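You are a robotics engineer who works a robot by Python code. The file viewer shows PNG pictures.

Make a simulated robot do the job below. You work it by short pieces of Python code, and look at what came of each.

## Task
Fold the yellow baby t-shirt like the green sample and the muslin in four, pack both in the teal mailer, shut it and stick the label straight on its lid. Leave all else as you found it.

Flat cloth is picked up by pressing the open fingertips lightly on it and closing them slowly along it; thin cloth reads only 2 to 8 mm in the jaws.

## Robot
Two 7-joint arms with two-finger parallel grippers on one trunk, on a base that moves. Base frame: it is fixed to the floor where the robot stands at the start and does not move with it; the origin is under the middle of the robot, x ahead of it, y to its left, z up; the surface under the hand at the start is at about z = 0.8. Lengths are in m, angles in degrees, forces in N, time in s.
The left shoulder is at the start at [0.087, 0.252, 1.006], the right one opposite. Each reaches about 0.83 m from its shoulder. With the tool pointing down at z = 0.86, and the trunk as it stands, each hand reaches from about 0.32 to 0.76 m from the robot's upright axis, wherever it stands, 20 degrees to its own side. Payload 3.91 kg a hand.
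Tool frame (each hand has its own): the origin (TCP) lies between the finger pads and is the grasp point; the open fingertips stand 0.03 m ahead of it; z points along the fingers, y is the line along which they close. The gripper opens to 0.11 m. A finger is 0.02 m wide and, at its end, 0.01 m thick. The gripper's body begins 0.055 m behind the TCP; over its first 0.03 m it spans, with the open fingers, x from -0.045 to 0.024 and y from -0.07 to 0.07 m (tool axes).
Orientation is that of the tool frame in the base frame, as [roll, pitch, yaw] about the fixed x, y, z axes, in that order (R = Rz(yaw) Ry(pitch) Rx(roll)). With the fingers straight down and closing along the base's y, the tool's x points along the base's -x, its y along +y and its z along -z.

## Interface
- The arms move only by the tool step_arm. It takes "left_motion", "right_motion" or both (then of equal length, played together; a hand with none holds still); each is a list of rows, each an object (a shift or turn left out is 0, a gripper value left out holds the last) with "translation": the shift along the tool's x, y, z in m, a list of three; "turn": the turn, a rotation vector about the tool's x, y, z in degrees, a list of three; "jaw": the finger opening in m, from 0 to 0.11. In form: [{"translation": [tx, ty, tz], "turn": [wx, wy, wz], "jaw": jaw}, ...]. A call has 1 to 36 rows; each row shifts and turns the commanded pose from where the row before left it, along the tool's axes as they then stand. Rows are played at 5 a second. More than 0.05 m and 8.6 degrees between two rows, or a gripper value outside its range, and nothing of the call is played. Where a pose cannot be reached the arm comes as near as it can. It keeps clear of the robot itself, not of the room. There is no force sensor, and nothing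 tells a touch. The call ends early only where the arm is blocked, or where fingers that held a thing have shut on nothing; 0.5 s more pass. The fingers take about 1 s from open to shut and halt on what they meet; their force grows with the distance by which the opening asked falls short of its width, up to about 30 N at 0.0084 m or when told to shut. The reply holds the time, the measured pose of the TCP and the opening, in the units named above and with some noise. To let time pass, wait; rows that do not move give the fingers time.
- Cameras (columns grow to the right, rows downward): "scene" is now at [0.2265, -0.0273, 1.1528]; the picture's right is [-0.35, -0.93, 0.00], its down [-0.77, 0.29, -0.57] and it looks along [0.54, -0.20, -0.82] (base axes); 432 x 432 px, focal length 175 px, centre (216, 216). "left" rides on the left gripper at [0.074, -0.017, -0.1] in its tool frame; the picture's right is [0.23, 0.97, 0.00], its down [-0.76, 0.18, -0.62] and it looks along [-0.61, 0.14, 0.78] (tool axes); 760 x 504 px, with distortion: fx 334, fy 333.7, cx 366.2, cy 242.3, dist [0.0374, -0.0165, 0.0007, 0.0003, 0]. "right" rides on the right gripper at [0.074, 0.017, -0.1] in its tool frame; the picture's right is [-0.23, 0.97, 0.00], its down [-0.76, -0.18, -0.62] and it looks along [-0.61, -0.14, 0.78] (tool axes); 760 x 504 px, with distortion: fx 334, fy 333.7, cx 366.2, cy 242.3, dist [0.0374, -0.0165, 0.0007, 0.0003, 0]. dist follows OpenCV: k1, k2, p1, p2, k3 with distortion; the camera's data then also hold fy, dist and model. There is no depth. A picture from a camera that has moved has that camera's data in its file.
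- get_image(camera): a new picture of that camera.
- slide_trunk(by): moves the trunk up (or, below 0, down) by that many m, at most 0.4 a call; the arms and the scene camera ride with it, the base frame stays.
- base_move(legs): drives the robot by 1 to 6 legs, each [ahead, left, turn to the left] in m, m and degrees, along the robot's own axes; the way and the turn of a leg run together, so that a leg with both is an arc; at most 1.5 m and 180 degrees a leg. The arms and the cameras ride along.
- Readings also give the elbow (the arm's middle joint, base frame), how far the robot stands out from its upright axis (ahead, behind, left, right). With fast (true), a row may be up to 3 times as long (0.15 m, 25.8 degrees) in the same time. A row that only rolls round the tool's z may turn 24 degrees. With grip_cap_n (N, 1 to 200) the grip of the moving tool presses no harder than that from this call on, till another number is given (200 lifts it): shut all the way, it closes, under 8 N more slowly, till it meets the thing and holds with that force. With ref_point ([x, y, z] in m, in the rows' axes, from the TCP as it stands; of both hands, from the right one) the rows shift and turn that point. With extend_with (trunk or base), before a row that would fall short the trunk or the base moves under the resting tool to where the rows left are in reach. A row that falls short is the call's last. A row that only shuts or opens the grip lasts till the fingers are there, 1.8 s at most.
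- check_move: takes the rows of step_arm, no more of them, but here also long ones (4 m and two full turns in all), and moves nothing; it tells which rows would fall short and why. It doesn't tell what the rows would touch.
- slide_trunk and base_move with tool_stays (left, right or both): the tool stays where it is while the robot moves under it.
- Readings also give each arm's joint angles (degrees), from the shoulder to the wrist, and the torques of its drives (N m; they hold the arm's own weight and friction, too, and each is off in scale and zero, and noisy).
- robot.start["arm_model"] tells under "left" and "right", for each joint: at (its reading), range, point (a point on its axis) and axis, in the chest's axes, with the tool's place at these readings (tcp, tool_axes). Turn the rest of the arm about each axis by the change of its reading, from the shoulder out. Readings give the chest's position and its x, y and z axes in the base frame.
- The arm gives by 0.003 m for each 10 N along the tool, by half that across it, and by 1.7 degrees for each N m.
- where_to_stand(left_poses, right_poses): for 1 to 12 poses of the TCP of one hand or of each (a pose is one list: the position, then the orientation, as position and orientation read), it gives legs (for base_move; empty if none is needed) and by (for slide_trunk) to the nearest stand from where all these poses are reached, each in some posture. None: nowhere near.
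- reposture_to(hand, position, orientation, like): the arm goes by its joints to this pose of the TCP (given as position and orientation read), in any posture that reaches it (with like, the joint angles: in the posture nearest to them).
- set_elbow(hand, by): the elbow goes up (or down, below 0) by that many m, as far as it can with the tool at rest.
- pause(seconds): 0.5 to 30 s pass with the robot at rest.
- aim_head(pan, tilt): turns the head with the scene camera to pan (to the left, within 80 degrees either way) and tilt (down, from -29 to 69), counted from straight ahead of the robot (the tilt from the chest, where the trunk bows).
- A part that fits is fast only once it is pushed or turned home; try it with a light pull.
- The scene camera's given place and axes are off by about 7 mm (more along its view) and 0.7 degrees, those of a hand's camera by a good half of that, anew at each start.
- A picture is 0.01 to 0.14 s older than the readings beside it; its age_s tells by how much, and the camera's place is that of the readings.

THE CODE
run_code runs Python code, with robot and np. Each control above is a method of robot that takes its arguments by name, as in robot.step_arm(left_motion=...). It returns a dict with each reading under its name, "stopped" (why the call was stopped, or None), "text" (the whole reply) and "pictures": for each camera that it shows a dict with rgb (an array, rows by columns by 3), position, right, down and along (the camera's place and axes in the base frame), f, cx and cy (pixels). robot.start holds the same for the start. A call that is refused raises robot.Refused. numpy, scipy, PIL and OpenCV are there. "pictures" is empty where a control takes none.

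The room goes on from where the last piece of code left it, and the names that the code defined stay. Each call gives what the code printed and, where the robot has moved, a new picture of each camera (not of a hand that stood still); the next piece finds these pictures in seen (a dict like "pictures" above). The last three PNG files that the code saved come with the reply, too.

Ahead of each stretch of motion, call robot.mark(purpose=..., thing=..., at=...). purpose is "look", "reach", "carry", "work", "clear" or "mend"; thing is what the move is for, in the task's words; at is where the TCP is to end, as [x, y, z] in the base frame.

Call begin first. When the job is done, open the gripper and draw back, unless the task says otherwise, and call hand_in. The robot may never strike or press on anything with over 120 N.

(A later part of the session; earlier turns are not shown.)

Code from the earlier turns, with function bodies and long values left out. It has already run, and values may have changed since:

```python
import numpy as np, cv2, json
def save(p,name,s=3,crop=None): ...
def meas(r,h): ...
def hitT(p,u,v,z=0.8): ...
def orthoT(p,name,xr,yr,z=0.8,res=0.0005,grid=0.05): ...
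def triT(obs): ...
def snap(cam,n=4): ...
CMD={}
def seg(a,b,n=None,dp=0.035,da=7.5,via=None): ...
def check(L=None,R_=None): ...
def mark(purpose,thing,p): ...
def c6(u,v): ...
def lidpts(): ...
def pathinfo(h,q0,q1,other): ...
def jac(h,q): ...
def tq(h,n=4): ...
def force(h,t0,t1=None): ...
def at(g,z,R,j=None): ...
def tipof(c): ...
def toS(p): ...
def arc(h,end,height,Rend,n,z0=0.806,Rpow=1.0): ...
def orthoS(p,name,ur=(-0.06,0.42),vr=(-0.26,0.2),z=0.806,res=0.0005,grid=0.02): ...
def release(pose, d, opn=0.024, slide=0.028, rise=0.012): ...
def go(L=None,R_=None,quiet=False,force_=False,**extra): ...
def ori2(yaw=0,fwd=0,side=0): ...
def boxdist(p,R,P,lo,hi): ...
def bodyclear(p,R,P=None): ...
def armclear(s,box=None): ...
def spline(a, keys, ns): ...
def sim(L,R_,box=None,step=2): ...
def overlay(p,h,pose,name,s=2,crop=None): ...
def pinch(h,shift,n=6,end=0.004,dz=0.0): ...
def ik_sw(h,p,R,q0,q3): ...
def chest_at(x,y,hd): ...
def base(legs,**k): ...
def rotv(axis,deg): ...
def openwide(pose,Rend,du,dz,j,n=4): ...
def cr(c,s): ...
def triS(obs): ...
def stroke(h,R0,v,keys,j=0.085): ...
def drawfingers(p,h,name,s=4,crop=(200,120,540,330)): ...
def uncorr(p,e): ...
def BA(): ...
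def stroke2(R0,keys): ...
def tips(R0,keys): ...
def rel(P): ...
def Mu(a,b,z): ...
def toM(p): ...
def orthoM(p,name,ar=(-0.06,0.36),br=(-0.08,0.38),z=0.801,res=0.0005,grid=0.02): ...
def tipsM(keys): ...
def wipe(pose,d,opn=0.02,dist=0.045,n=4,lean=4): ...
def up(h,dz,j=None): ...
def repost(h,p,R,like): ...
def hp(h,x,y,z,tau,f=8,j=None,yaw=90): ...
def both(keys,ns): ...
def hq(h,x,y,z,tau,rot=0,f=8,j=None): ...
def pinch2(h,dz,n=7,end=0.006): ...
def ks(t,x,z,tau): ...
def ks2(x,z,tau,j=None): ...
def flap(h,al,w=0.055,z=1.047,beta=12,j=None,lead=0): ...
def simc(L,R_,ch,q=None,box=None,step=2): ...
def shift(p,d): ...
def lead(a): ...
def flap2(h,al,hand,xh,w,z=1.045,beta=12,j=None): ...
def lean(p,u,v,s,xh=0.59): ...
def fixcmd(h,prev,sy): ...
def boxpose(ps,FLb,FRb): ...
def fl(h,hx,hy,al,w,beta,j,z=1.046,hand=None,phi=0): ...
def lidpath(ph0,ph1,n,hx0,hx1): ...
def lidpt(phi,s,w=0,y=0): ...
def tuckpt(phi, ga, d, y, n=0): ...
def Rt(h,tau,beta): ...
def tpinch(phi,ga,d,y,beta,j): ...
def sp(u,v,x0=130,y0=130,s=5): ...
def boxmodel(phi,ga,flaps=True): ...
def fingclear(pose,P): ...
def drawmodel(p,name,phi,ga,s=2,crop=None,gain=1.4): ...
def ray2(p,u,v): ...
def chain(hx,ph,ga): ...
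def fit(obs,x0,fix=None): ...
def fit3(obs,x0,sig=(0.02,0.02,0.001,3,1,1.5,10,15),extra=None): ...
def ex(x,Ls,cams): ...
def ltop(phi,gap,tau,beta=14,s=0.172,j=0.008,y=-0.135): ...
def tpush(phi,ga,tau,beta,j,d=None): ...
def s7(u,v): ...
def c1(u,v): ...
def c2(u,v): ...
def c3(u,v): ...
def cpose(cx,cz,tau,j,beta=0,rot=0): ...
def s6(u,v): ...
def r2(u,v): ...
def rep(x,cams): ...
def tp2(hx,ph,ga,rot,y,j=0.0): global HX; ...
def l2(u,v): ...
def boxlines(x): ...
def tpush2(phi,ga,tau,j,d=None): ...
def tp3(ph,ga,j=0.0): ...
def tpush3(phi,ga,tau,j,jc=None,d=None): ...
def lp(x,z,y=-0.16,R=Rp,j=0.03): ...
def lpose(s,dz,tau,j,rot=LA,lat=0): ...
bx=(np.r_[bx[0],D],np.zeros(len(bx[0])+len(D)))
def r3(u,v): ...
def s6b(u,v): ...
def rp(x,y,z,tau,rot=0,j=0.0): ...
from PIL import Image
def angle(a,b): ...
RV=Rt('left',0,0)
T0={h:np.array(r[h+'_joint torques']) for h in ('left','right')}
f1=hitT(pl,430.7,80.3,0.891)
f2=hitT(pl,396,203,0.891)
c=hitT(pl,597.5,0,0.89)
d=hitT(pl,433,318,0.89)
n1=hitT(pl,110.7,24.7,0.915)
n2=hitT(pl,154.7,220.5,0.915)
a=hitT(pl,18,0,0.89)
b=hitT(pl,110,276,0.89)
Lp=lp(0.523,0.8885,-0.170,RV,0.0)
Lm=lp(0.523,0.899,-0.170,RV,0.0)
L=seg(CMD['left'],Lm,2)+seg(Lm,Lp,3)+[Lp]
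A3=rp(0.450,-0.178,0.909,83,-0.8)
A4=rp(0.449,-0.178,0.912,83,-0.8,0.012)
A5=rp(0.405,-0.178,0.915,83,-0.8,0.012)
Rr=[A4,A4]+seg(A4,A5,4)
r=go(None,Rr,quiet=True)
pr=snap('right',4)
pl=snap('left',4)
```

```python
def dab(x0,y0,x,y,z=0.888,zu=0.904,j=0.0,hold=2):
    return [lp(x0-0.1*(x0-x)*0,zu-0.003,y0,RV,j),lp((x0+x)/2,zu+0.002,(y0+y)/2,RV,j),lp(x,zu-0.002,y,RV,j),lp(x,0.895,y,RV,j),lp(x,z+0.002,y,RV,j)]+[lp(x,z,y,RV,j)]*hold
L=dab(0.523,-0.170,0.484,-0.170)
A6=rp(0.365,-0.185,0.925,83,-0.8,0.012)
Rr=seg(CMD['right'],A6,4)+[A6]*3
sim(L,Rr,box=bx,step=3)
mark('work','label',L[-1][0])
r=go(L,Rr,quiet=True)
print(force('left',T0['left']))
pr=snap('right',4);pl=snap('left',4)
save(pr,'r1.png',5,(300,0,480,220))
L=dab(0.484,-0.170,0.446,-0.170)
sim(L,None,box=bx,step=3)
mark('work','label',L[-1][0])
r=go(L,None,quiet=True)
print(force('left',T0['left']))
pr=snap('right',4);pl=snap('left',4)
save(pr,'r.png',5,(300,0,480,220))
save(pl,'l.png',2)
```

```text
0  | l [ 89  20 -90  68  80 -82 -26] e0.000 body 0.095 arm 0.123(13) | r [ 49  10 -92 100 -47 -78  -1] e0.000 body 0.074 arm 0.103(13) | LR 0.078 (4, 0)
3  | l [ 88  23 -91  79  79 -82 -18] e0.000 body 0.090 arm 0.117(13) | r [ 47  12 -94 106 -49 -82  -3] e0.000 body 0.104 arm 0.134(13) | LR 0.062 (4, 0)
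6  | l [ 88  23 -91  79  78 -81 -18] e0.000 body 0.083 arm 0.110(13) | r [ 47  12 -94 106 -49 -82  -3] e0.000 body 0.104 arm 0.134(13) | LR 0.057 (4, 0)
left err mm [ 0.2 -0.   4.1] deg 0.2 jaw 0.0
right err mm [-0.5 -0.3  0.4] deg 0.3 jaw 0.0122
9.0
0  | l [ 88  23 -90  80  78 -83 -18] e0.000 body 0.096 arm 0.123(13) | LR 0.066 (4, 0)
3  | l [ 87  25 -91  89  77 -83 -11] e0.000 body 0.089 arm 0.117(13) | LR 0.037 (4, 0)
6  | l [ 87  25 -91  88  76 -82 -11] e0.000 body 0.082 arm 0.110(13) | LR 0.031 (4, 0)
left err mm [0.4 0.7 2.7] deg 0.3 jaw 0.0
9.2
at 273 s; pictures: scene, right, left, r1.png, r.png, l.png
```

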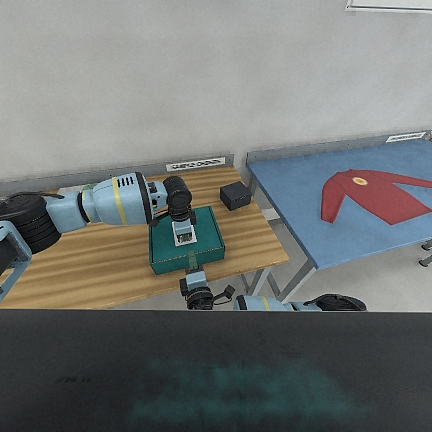

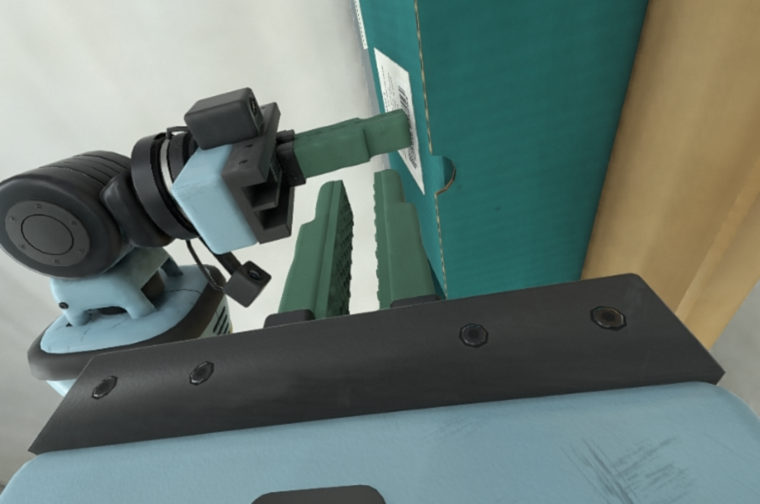

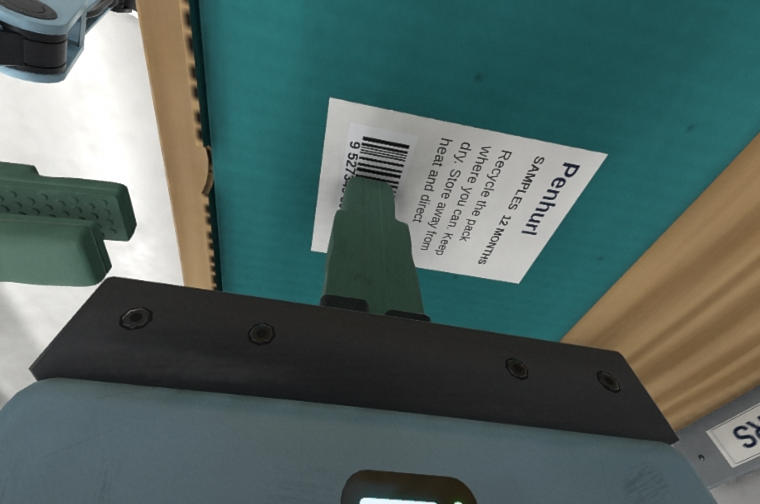

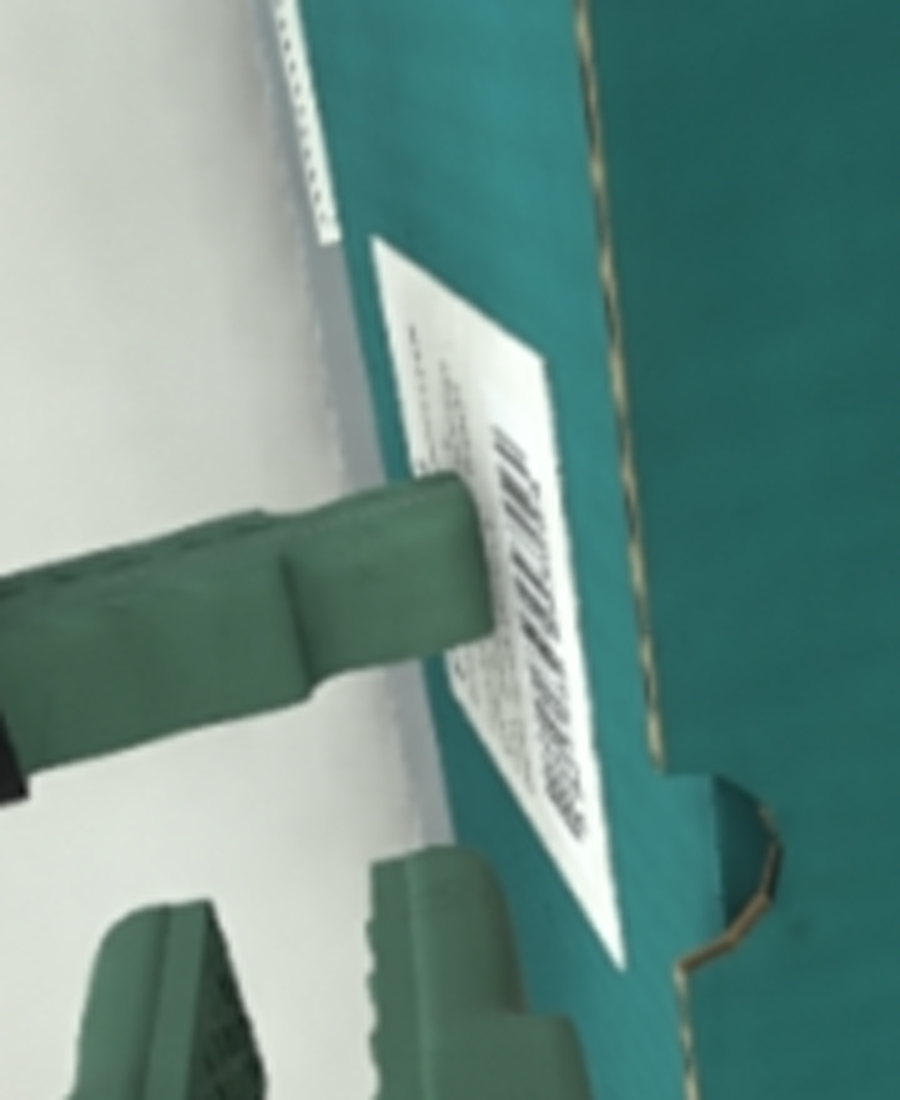

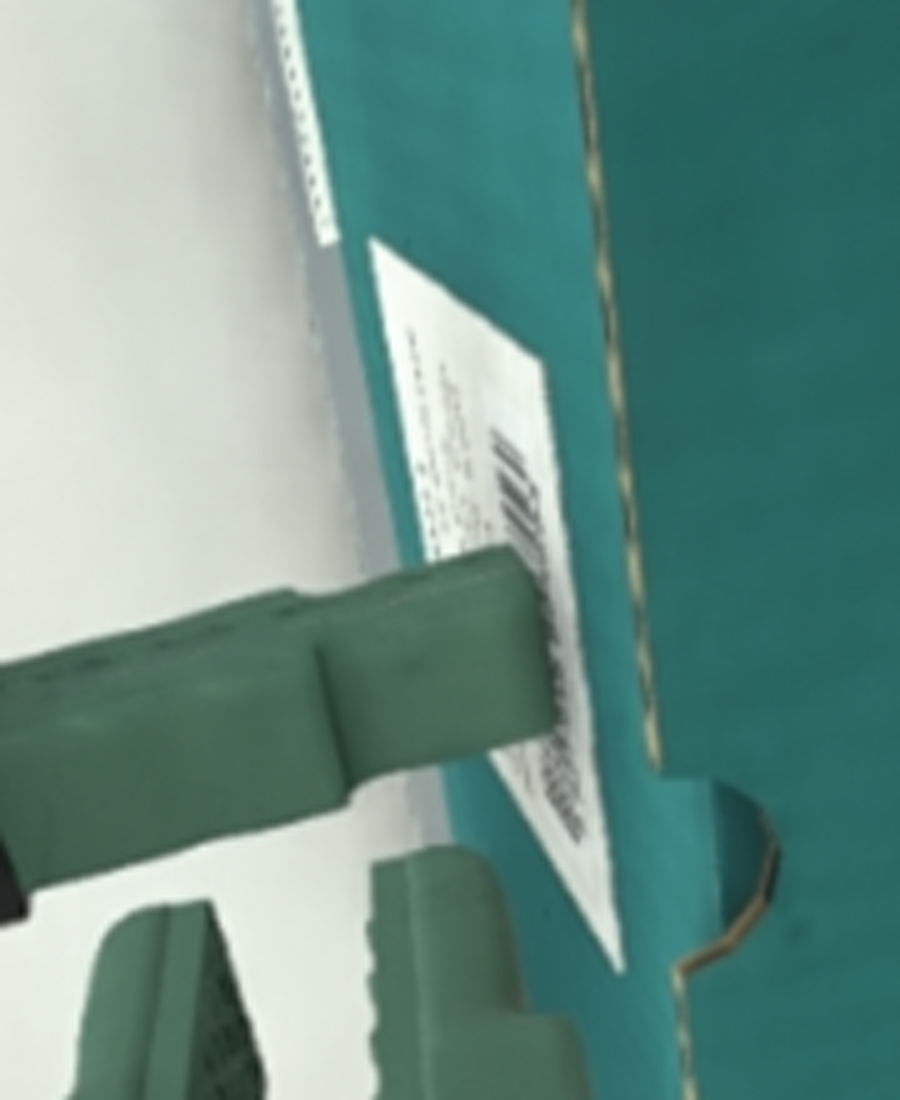

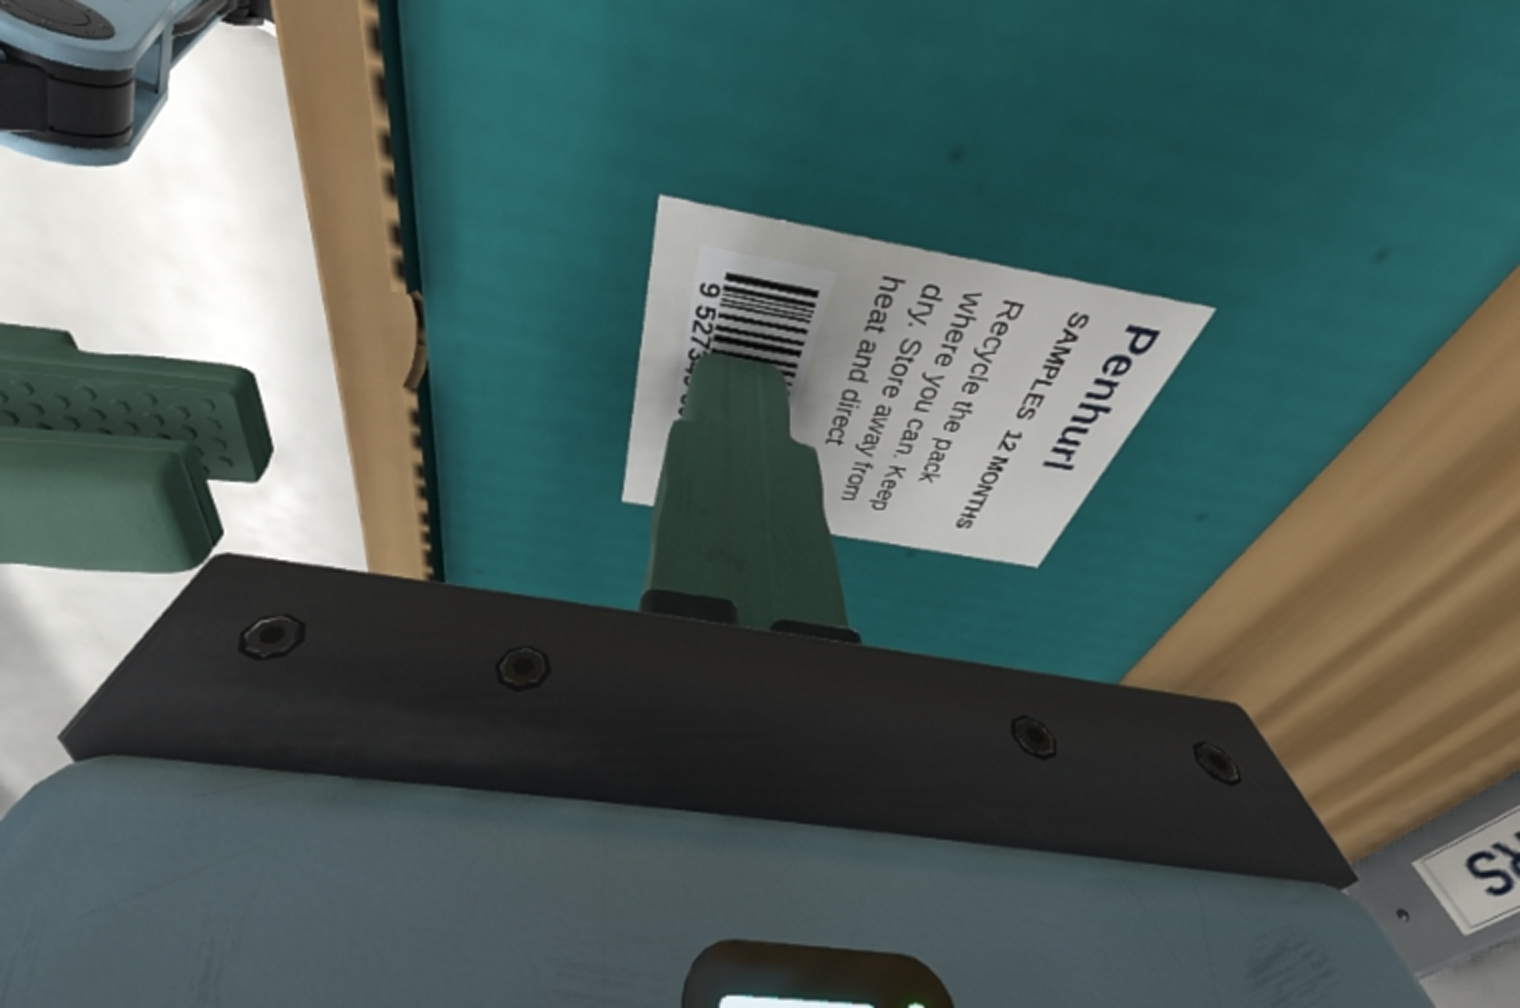

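```python
C=[hitT(pl,u/2-.25,v/2-.25,0.891) for u,v in [(660,195),(1215,308),(1039,567),(622,500)]]
print(np.round(C,4));print(angle(C[0],C[1]),angle(C[3],C[2]),angle(C[3],C[0])-90,angle(C[2],C[1])-90)
orthoT(pl,'o1.png',(0.33,0.62),(-0.30,-0.06),z=0.891,res=0.0003)
# front wall outer top edge and notch, from both hand cameras
print('notch L',triT([(pl,405/2,293/2),(pr,300+678/5,972/5)]),'notch R',triT([(pl,405/2,388/2),(pr,300+662/5,772/5)]))
print('right lower fingertip in left cam',hitT(pl,272/2,448/2,0.915),tipof(CMD['right']))
print('wall bottom in right cam',hitT(pr,648,0,0.802),hitT(pr,581,277,0.802))
S=rp(0.377,-0.180,0.866,86,0,0.012)
S0=rp(0.364,-0.182,0.872,86,0,0.012)
Rr=seg(CMD['right'],S0,4)+seg(S0,S,3)
print(check(None,Rr));sim(None,Rr,box=bx,step=2)
```

```text
[[ 0.4243 -0.131   0.891 ]
 [ 0.5352 -0.1284  0.891 ]
 [ 0.5389 -0.2036  0.891 ]
 [ 0.4261 -0.2046  0.891 ]]
1.321351018115349 0.4821665207607075 1.4041446720563897 2.8264976075874415
notch L (array([ 0.3795, -0.1643,  0.8897]), array([0.0034, 0.0034])) notch R (array([ 0.3768, -0.1873,  0.8892]), array([0.0029, 0.0029]))
right lower fingertip in left cam [ 0.36167515 -0.18480216  0.915     ] [ 0.365 -0.185  0.925]
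wall bottom in right cam [ 0.38352366 -0.22494278  0.802     ] [ 0.38765327 -0.07364953  0.802     ]
CHECK: every row is in reach
{'stopped': None, 'text': 'every row is in reach', 'every row is in reach': '', 'pictures': {}}
0  | r [ 46  12 -94 104 -51 -80   0] e0.000 body 0.103 arm 0.131(13) | LR 0.045 (4, 0)
2  | r [ 45  11 -96  98 -55 -78   5] e0.000 body 0.101 arm 0.130(13) | LR 0.058 (0, 0)
4  | r [ 44  10 -97  94 -57 -77   8] e0.000 body 0.096 arm 0.126(13) | LR 0.058 (0, 0)
6  | r [ 45   9 -97  92 -56 -76   9] e0.000 body 0.087 arm 0.117(13) | LR 0.051 (0, 0)
at 273 s; pictures: scene, o1.png
```

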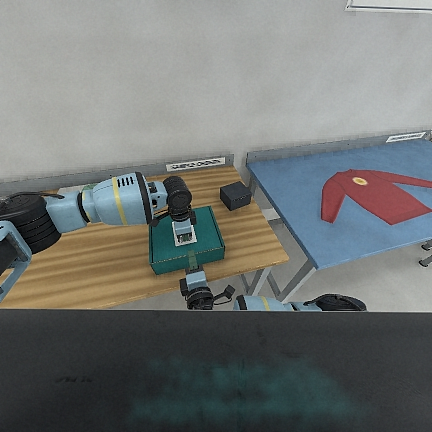

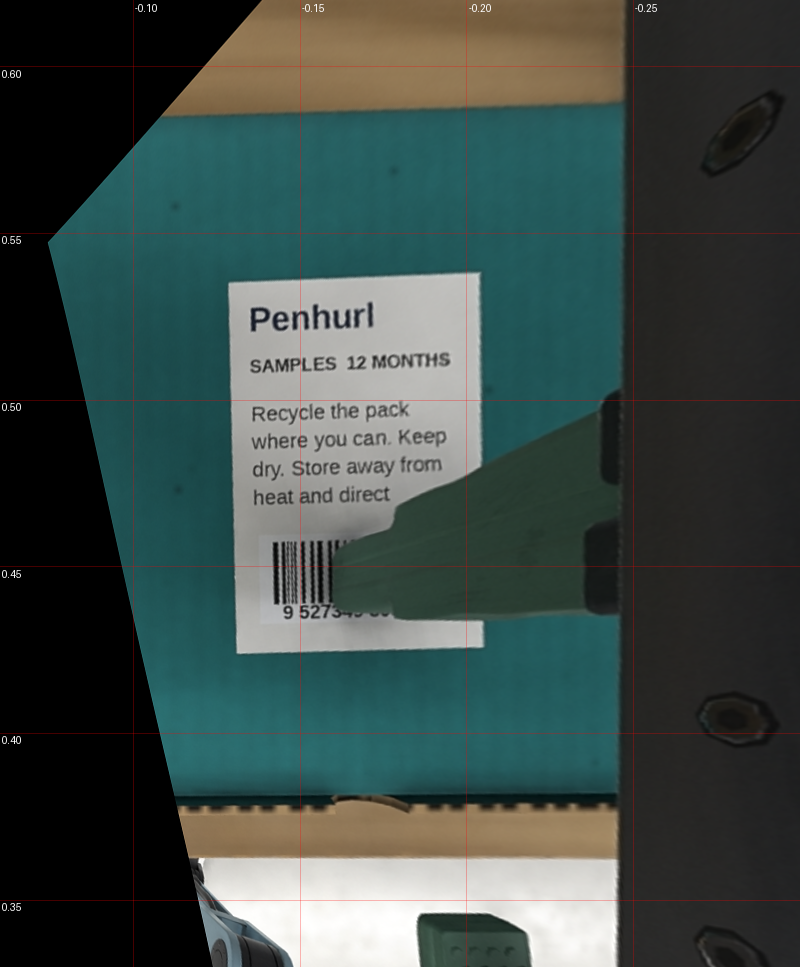

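```python
S=rp(0.379,-0.178,0.866,86,0,0.012)
S0=rp(0.365,-0.181,0.872,86,0,0.012)
Rr=seg(CMD['right'],S0,4)+seg(S0,S,3)
def zc(x): return np.interp(x,[0.43,0.53],[0.8900,0.8940])
def stroke(y,x0,x1,n,d=0.003): return [lp(x,zc(x)-d,y,RV,0.0) for x in np.linspace(x0,x1,n+1)[1:]]
def hop(x0,y0,x,y,d=0.003):
    a=lp(x0+0.02*(x-x0),0.902,y0,RV,0.0);b=lp(x,0.903,y,RV,0.0)
    return [a]+seg(a,b,4,via=lp((x0+x)/2,0.922,(y0+y)/2,RV)[0])+[lp(x,zc(x)+0.001,y,RV,0.0),lp(x,zc(x)-d,y,RV,0.0)]
L=hop(0.446,-0.170,0.527,-0.144)
Rr+=[S]*(len(L)-len(Rr))
st=stroke(-0.144,0.527,0.503,4)
L+=st;Rr+=[S]*len(st)
sim(L,Rr,box=bx,step=4)
mark('work','label',L[-1][0])
r=go(L,Rr,quiet=True)
print(force('left',T0['left']))
pr=snap('right',4);pl=snap('left',4)
orthoT(pl,'o1.png',(0.33,0.62),(-0.30,-0.06),z=0.891,res=0.0003)
```

```text
0  | l [ 88  25 -91  89  78 -83 -11] e0.000 body 0.096 arm 0.124(13) | r [ 46  12 -94 104 -51 -80   0] e0.000 body 0.103 arm 0.131(13) | LR 0.056 (4, 0)
4  | l [ 89  24 -89  71  80 -82 -27] e0.000 body 0.097 arm 0.125(13) | r [ 44  10 -97  94 -57 -77   8] e0.000 body 0.095 arm 0.124(13) | LR 0.136 (4, 0)
8  | l [ 88  24 -90  74  79 -81 -25] e0.000 body 0.085 arm 0.112(13) | r [ 45   9 -97  91 -56 -76   9] e0.000 body 0.085 arm 0.115(13) | LR 0.116 (4, 0)
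10  | l [ 88  26 -90  78  79 -81 -22] e0.000 body 0.085 arm 0.112(13) | r [ 45   9 -97  91 -56 -76   9] e0.000 body 0.085 arm 0.115(13) | LR 0.106 (0, 0)
left err mm [3.  0.1 3.2] deg 0.8 jaw 0.0
right err mm [-1.4 -0.1 -0.4] deg 0.2 jaw 0.0122
10.4
at 275 s; pictures: scene, right, left, o1.png
```

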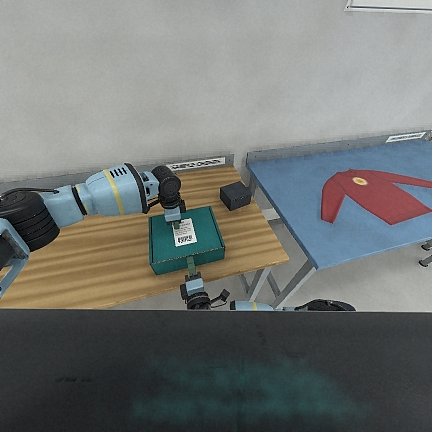

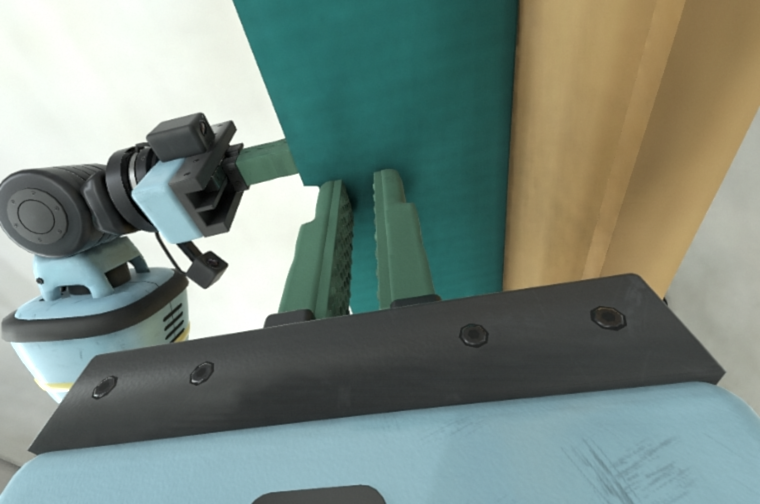

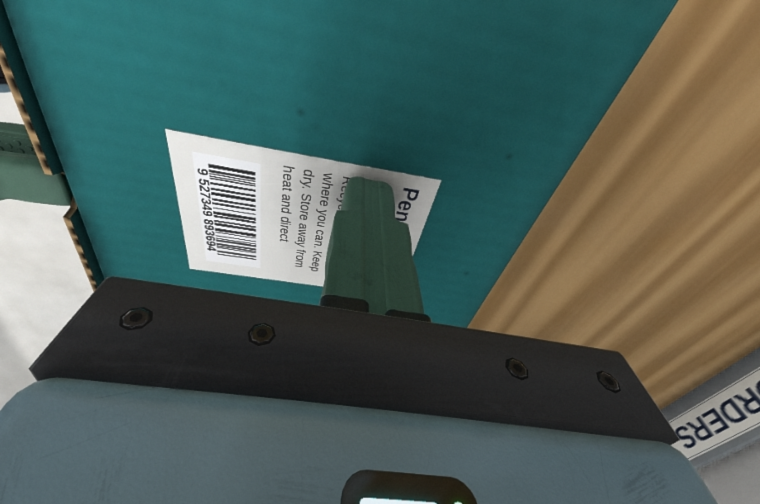

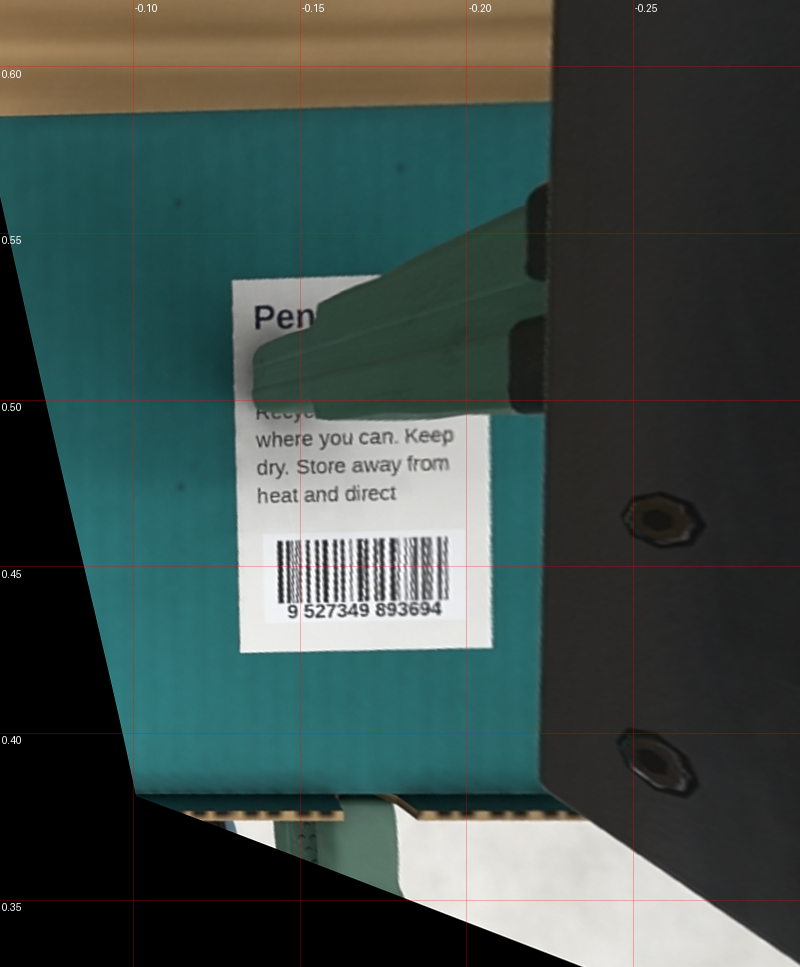

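```python
L=stroke(-0.144,0.503,0.433,6,d=0.0025)+hop(0.433,-0.144,0.527,-0.192,d=0.0025)+stroke(-0.192,0.527,0.433,8,d=0.0025)
sim(L,None,box=bx,step=5)
mark('work','label',L[-1][0])
r=go(L,None,quiet=True)
print(force('left',T0['left']))
pl=snap('left',4)
orthoT(pl,'o1.png',(0.33,0.62),(-0.30,-0.06),z=0.891,res=0.0003)
```

```text
0  | l [ 88  26 -91  81  78 -81 -20] e0.000 body 0.085 arm 0.112(13) | LR 0.097 (0, 0)
5  | l [ 86  30 -92  95  76 -82  -9] e0.000 body 0.082 arm 0.110(13) | LR 0.044 (0, 0)
10  | l [ 89  15 -89  63  80 -82 -27] e0.000 body 0.097 arm 0.125(13) | LR 0.131 (0, 0)
15  | l [ 88  18 -90  73  78 -82 -20] e0.000 body 0.085 arm 0.112(13) | LR 0.094 (0, 0)
20  | l [ 86  22 -91  88  76 -83  -8] e0.000 body 0.082 arm 0.110(13) | LR 0.038 (0, 0)
left err mm [ 1.8 -0.2  2.9] deg 0.8 jaw 0.0
11.6
at 280 s; pictures: scene, left, o1.png
```

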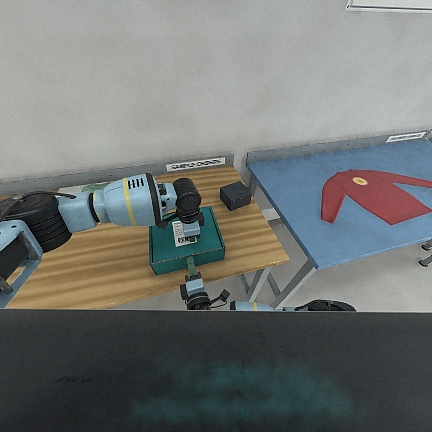

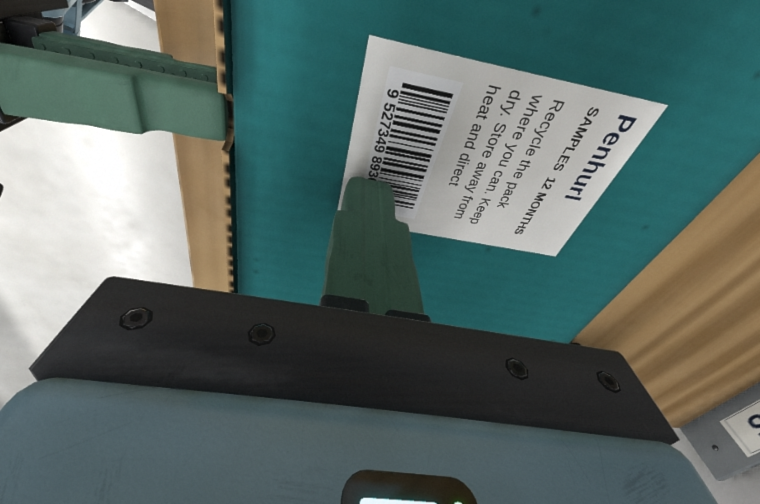

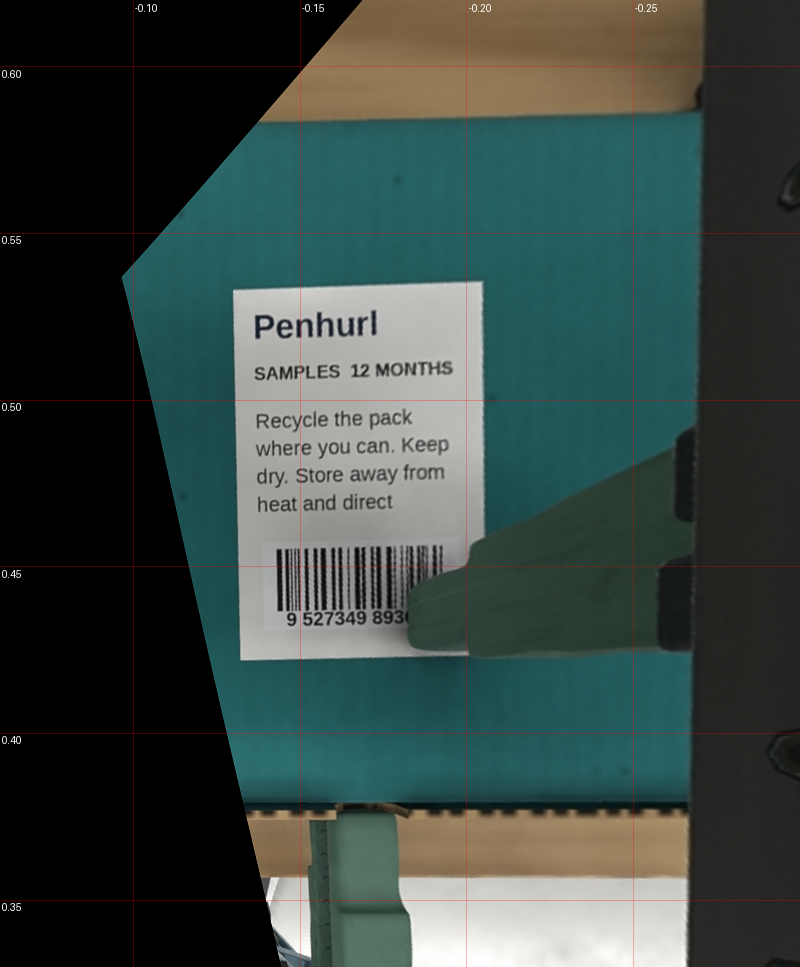

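```python
L1=lp(0.434,0.905,-0.192,RV,0.0)
L2=lp(0.455,1.06,0.03,Rt('left',0,18),0.09)
L=seg(CMD['left'],L1,2)+seg(L1,L2,10,via=lp(0.445,1.03,-0.17,RV)[0])
R1=rp(0.358,-0.180,0.872,86,0,0.012)
R2=rp(0.325,-0.40,1.00,80,0,0.09)
tail=seg(R1,R2,10,via=rp(0.325,-0.24,0.95,84,0)[0])
Rr=seg(CMD['right'],R1,2)+[(p,R,max(0.012,0.09*(i-1)/8) if i>2 else 0.012) for i,(p,R,j) in enumerate(tail)]
sim(L,Rr,box=bx,step=2)
print([round(float(tipof(c)[2]-c[2]/2-0.022),3) for c in Rr],[round(float(fingclear(c,bx[0])),3) for c in Rr])
mark('clear','teal mailer',L2[0])
r=go(L,Rr,quiet=True)
ps=snap('scene',8);pr=snap('right',4);pl=snap('left',4)
save(ps,'s.png',4,(0,130,300,320))
save(pr,'r.png',2)
save(pl,'l.png',2)
```

```text
0  | l [ 87  22 -91  88  77 -83  -8] e0.000 body 0.090 arm 0.118(13) | r [ 44  10 -97  94 -57 -77   8] e0.000 body 0.096 arm 0.126(13) | LR 0.048 (0, 0)
2  | l [ 90  25 -89  92  79 -85  -8] e0.000 body 0.122 arm 0.148(13) | r [ 44  14 -97 101 -56 -79   5] e0.000 body 0.114 arm 0.142(13) | LR 0.072 (0, 0)
4  | l [ 92  31 -85  97  82 -85  -9] e0.000 body 0.163 arm 0.185(13) | r [ 46  20 -96 112 -53 -81   0] e0.000 body 0.127 arm 0.155(13) | LR 0.105 (0, 0)
6  | l [ 94  39 -82 103  86 -85 -12] e0.000 body 0.195 arm 0.213(13) | r [ 48  28 -94 122 -49 -81  -2] e0.000 body 0.139 arm 0.174(13) | LR 0.162 (0, 0)
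8  | l [ 94  49 -79 108  90 -85 -17] e0.000 body 0.220 arm 0.245(13) | r [ 50  37 -93 130 -45 -79  -3] e0.000 body 0.148 arm 0.194(12) | LR 0.247 (0, 0)
10  | l [ 94  61 -75 110  96 -84 -27] e0.000 body 0.250 arm 0.285(12) | r [ 53  48 -91 136 -40 -74  -1] e0.000 body 0.159 arm 0.217(12) | LR 0.358 (0, 0)
11  | l [ 93  67 -74 110  99 -83 -33] e0.000 body 0.268 arm 0.304(12) | r [ 55  55 -89 138 -37 -70   1] e0.000 body 0.171 arm 0.233(12) | LR 0.424 (0, 0)
[0.841, 0.844, 0.859, 0.874, 0.888, 0.896, 0.904, 0.911, 0.917, 0.923, 0.928, 0.933] [0.012, 0.022, 0.029, 0.036, 0.042, 0.05, 0.057, 0.063, 0.07, 0.081, 0.1, 0.124]
left err mm [-0.8  0.5 -0.6] deg 0.1 jaw 0.0902
right err mm [-0.6 -0.3 -0.2] deg 0.3 jaw 0.0902
at 283 s; pictures: scene, right, left, s.png, r.png, l.png
```

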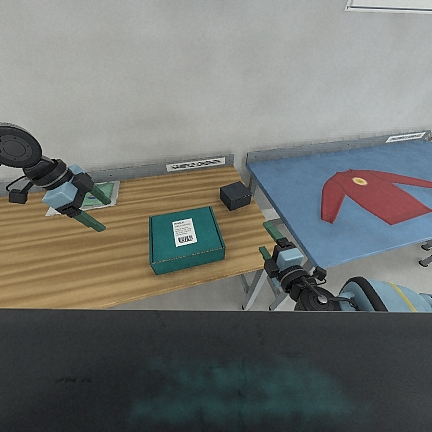

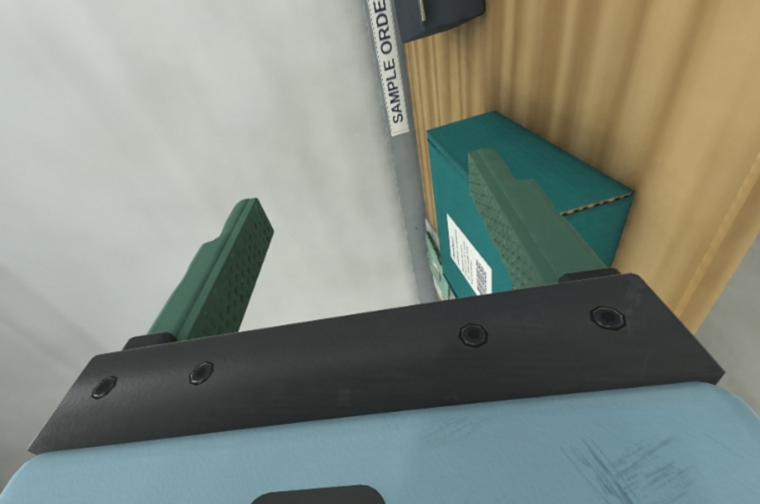

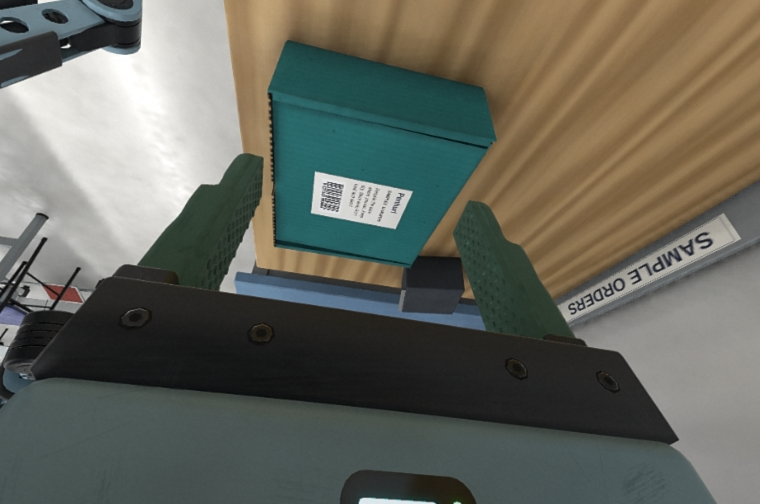

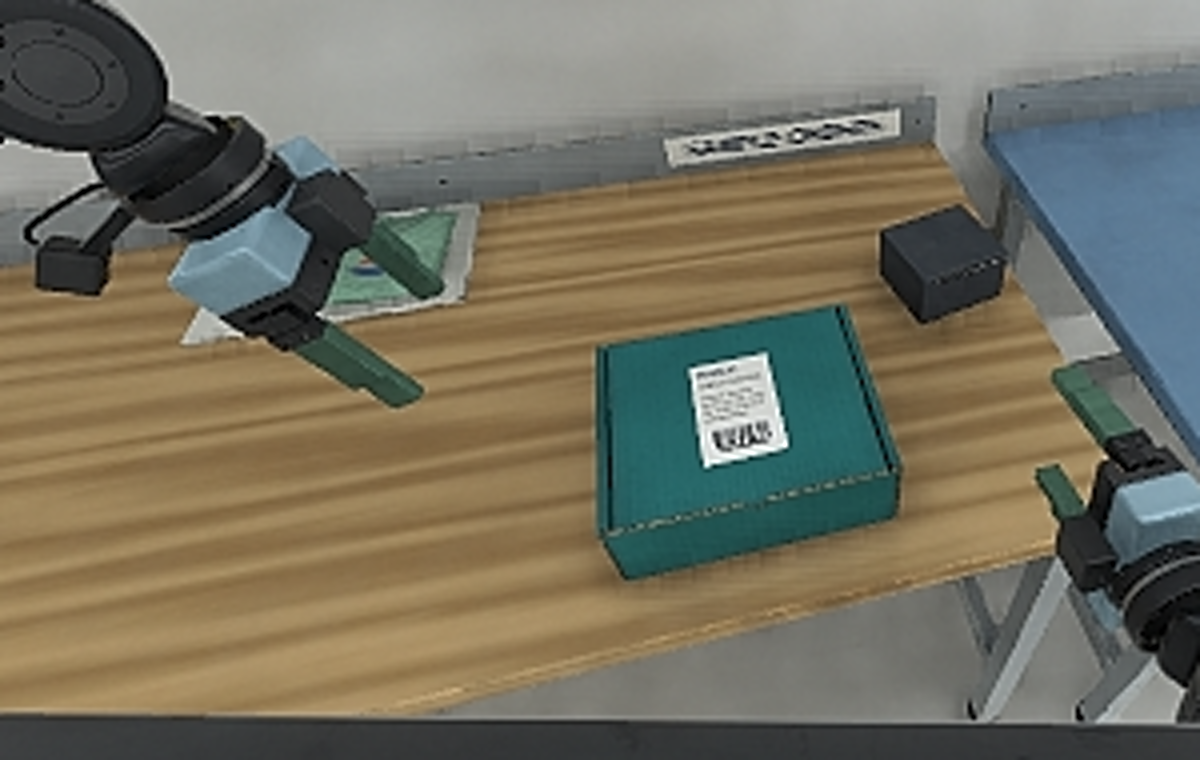

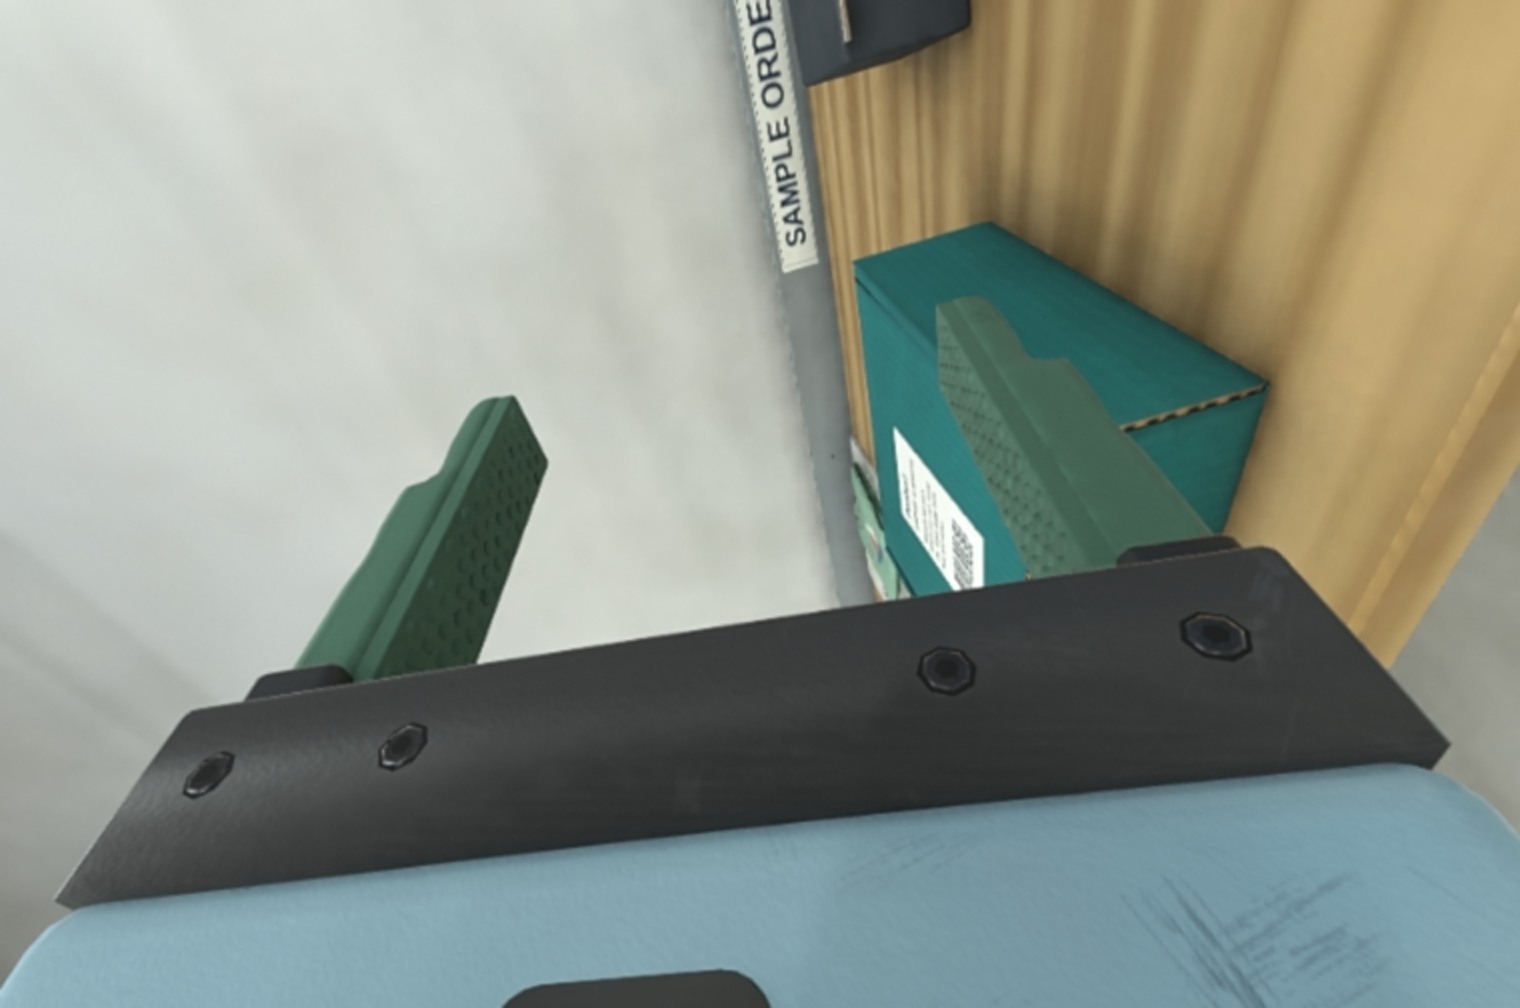

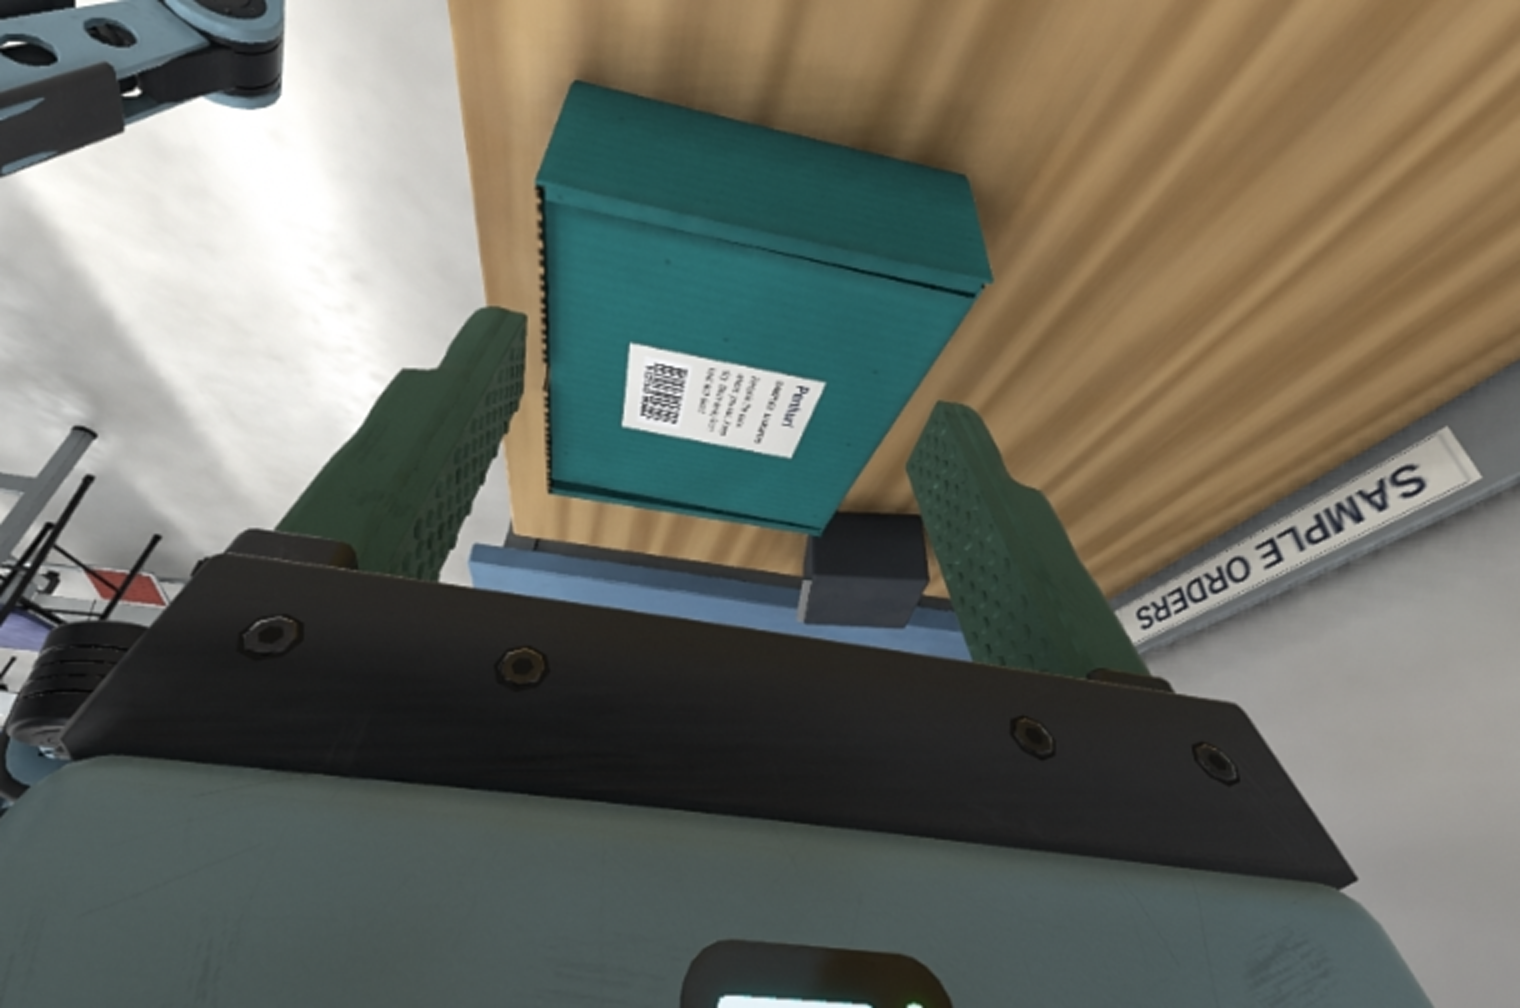

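```python
import time;time.sleep(2)
pl=snap('left',6);ps=snap('scene',8)
orthoT(pl,'o1.png',(0.34,0.63),(-0.34,0.0),z=0.891,res=0.0004)
orthoT(ps,'o2.png',(0.34,0.63),(-0.34,0.0),z=0.891,res=0.0004)
C=[hitT(pl,u/2-.25,v/2-.25,0.891) for u,v in [(630,343),(826,381),(793,458),(622,426)]]
B=[hitT(pl,u/2-.25,v/2-.25,0.891) for u,v in [(539,183),(992,282),(820,534),(549,492)]]
for Q in (C,B): print(np.round(np.mean(Q,0),3),np.round([angle(Q[0],Q[1]),angle(Q[3],Q[2]),angle(Q[3],Q[0])-90,angle(Q[2],Q[1])-90],1))
Image.fromarray(robot.start['pictures']['scene']['rgb']).resize((864,864)).save('s0.png')
```

```text
[ 0.477 -0.175  0.891] [ 0.5 -0.5  0.7  2.5]
[ 0.479 -0.18   0.891] [ 0.7  1.2 -0.2  0.1]
at 283 s; pictures: o1.png, o2.png, s0.png
```

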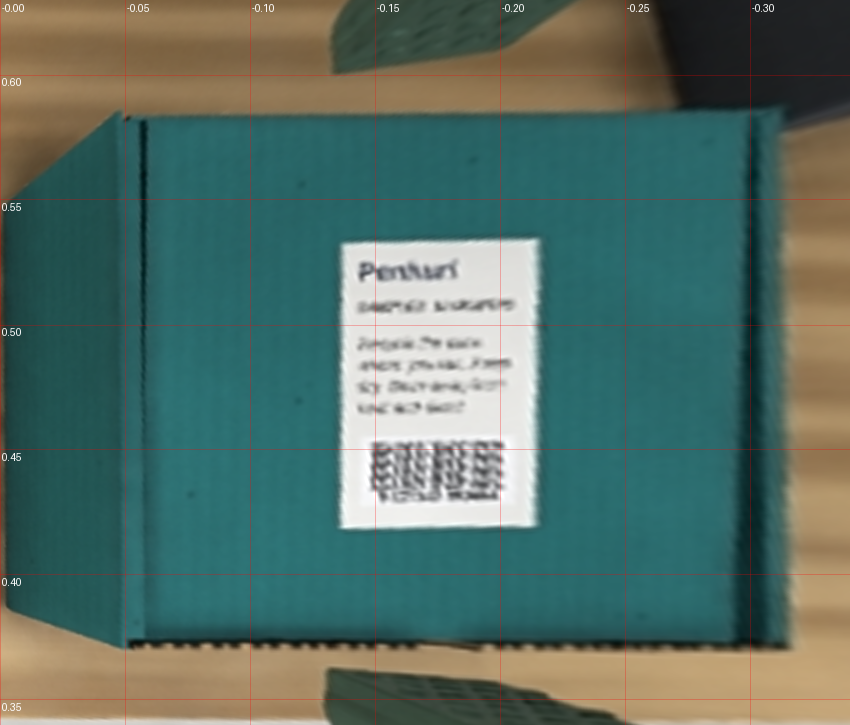

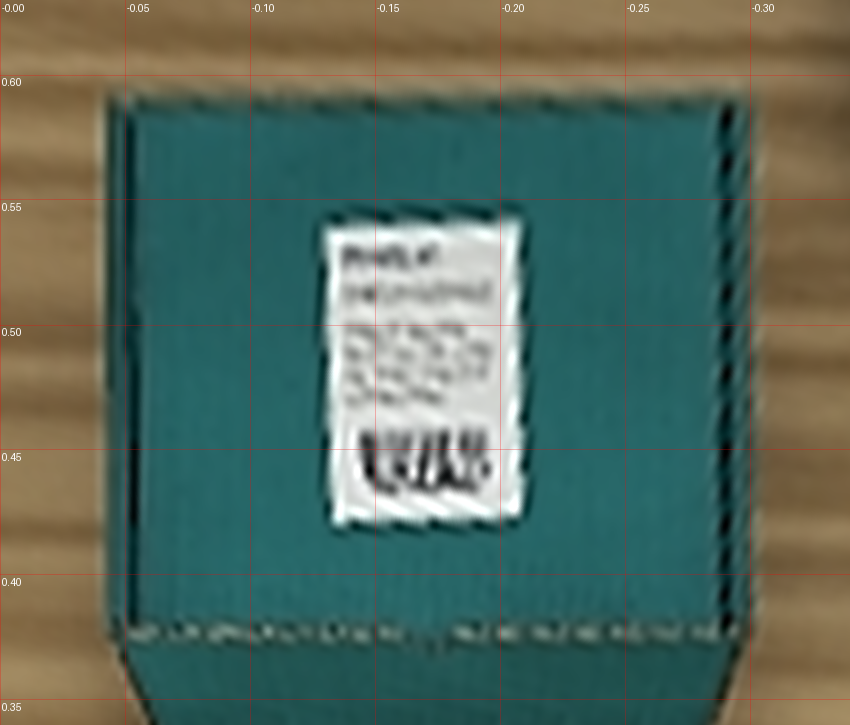

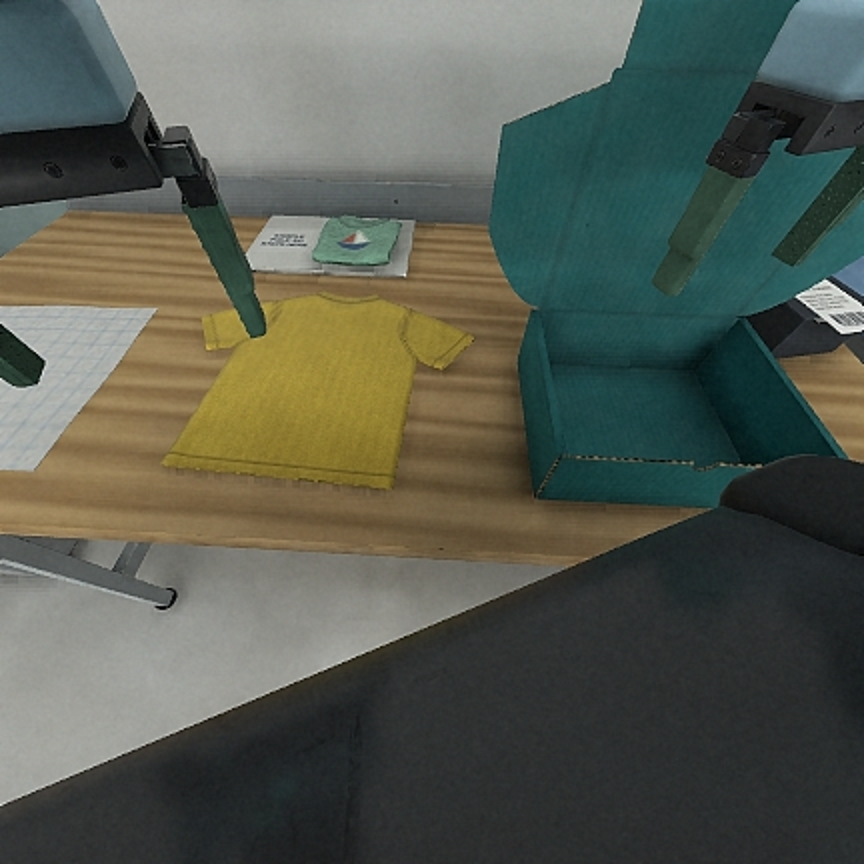

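Request:
hand_in()

```text
Handed in.
```

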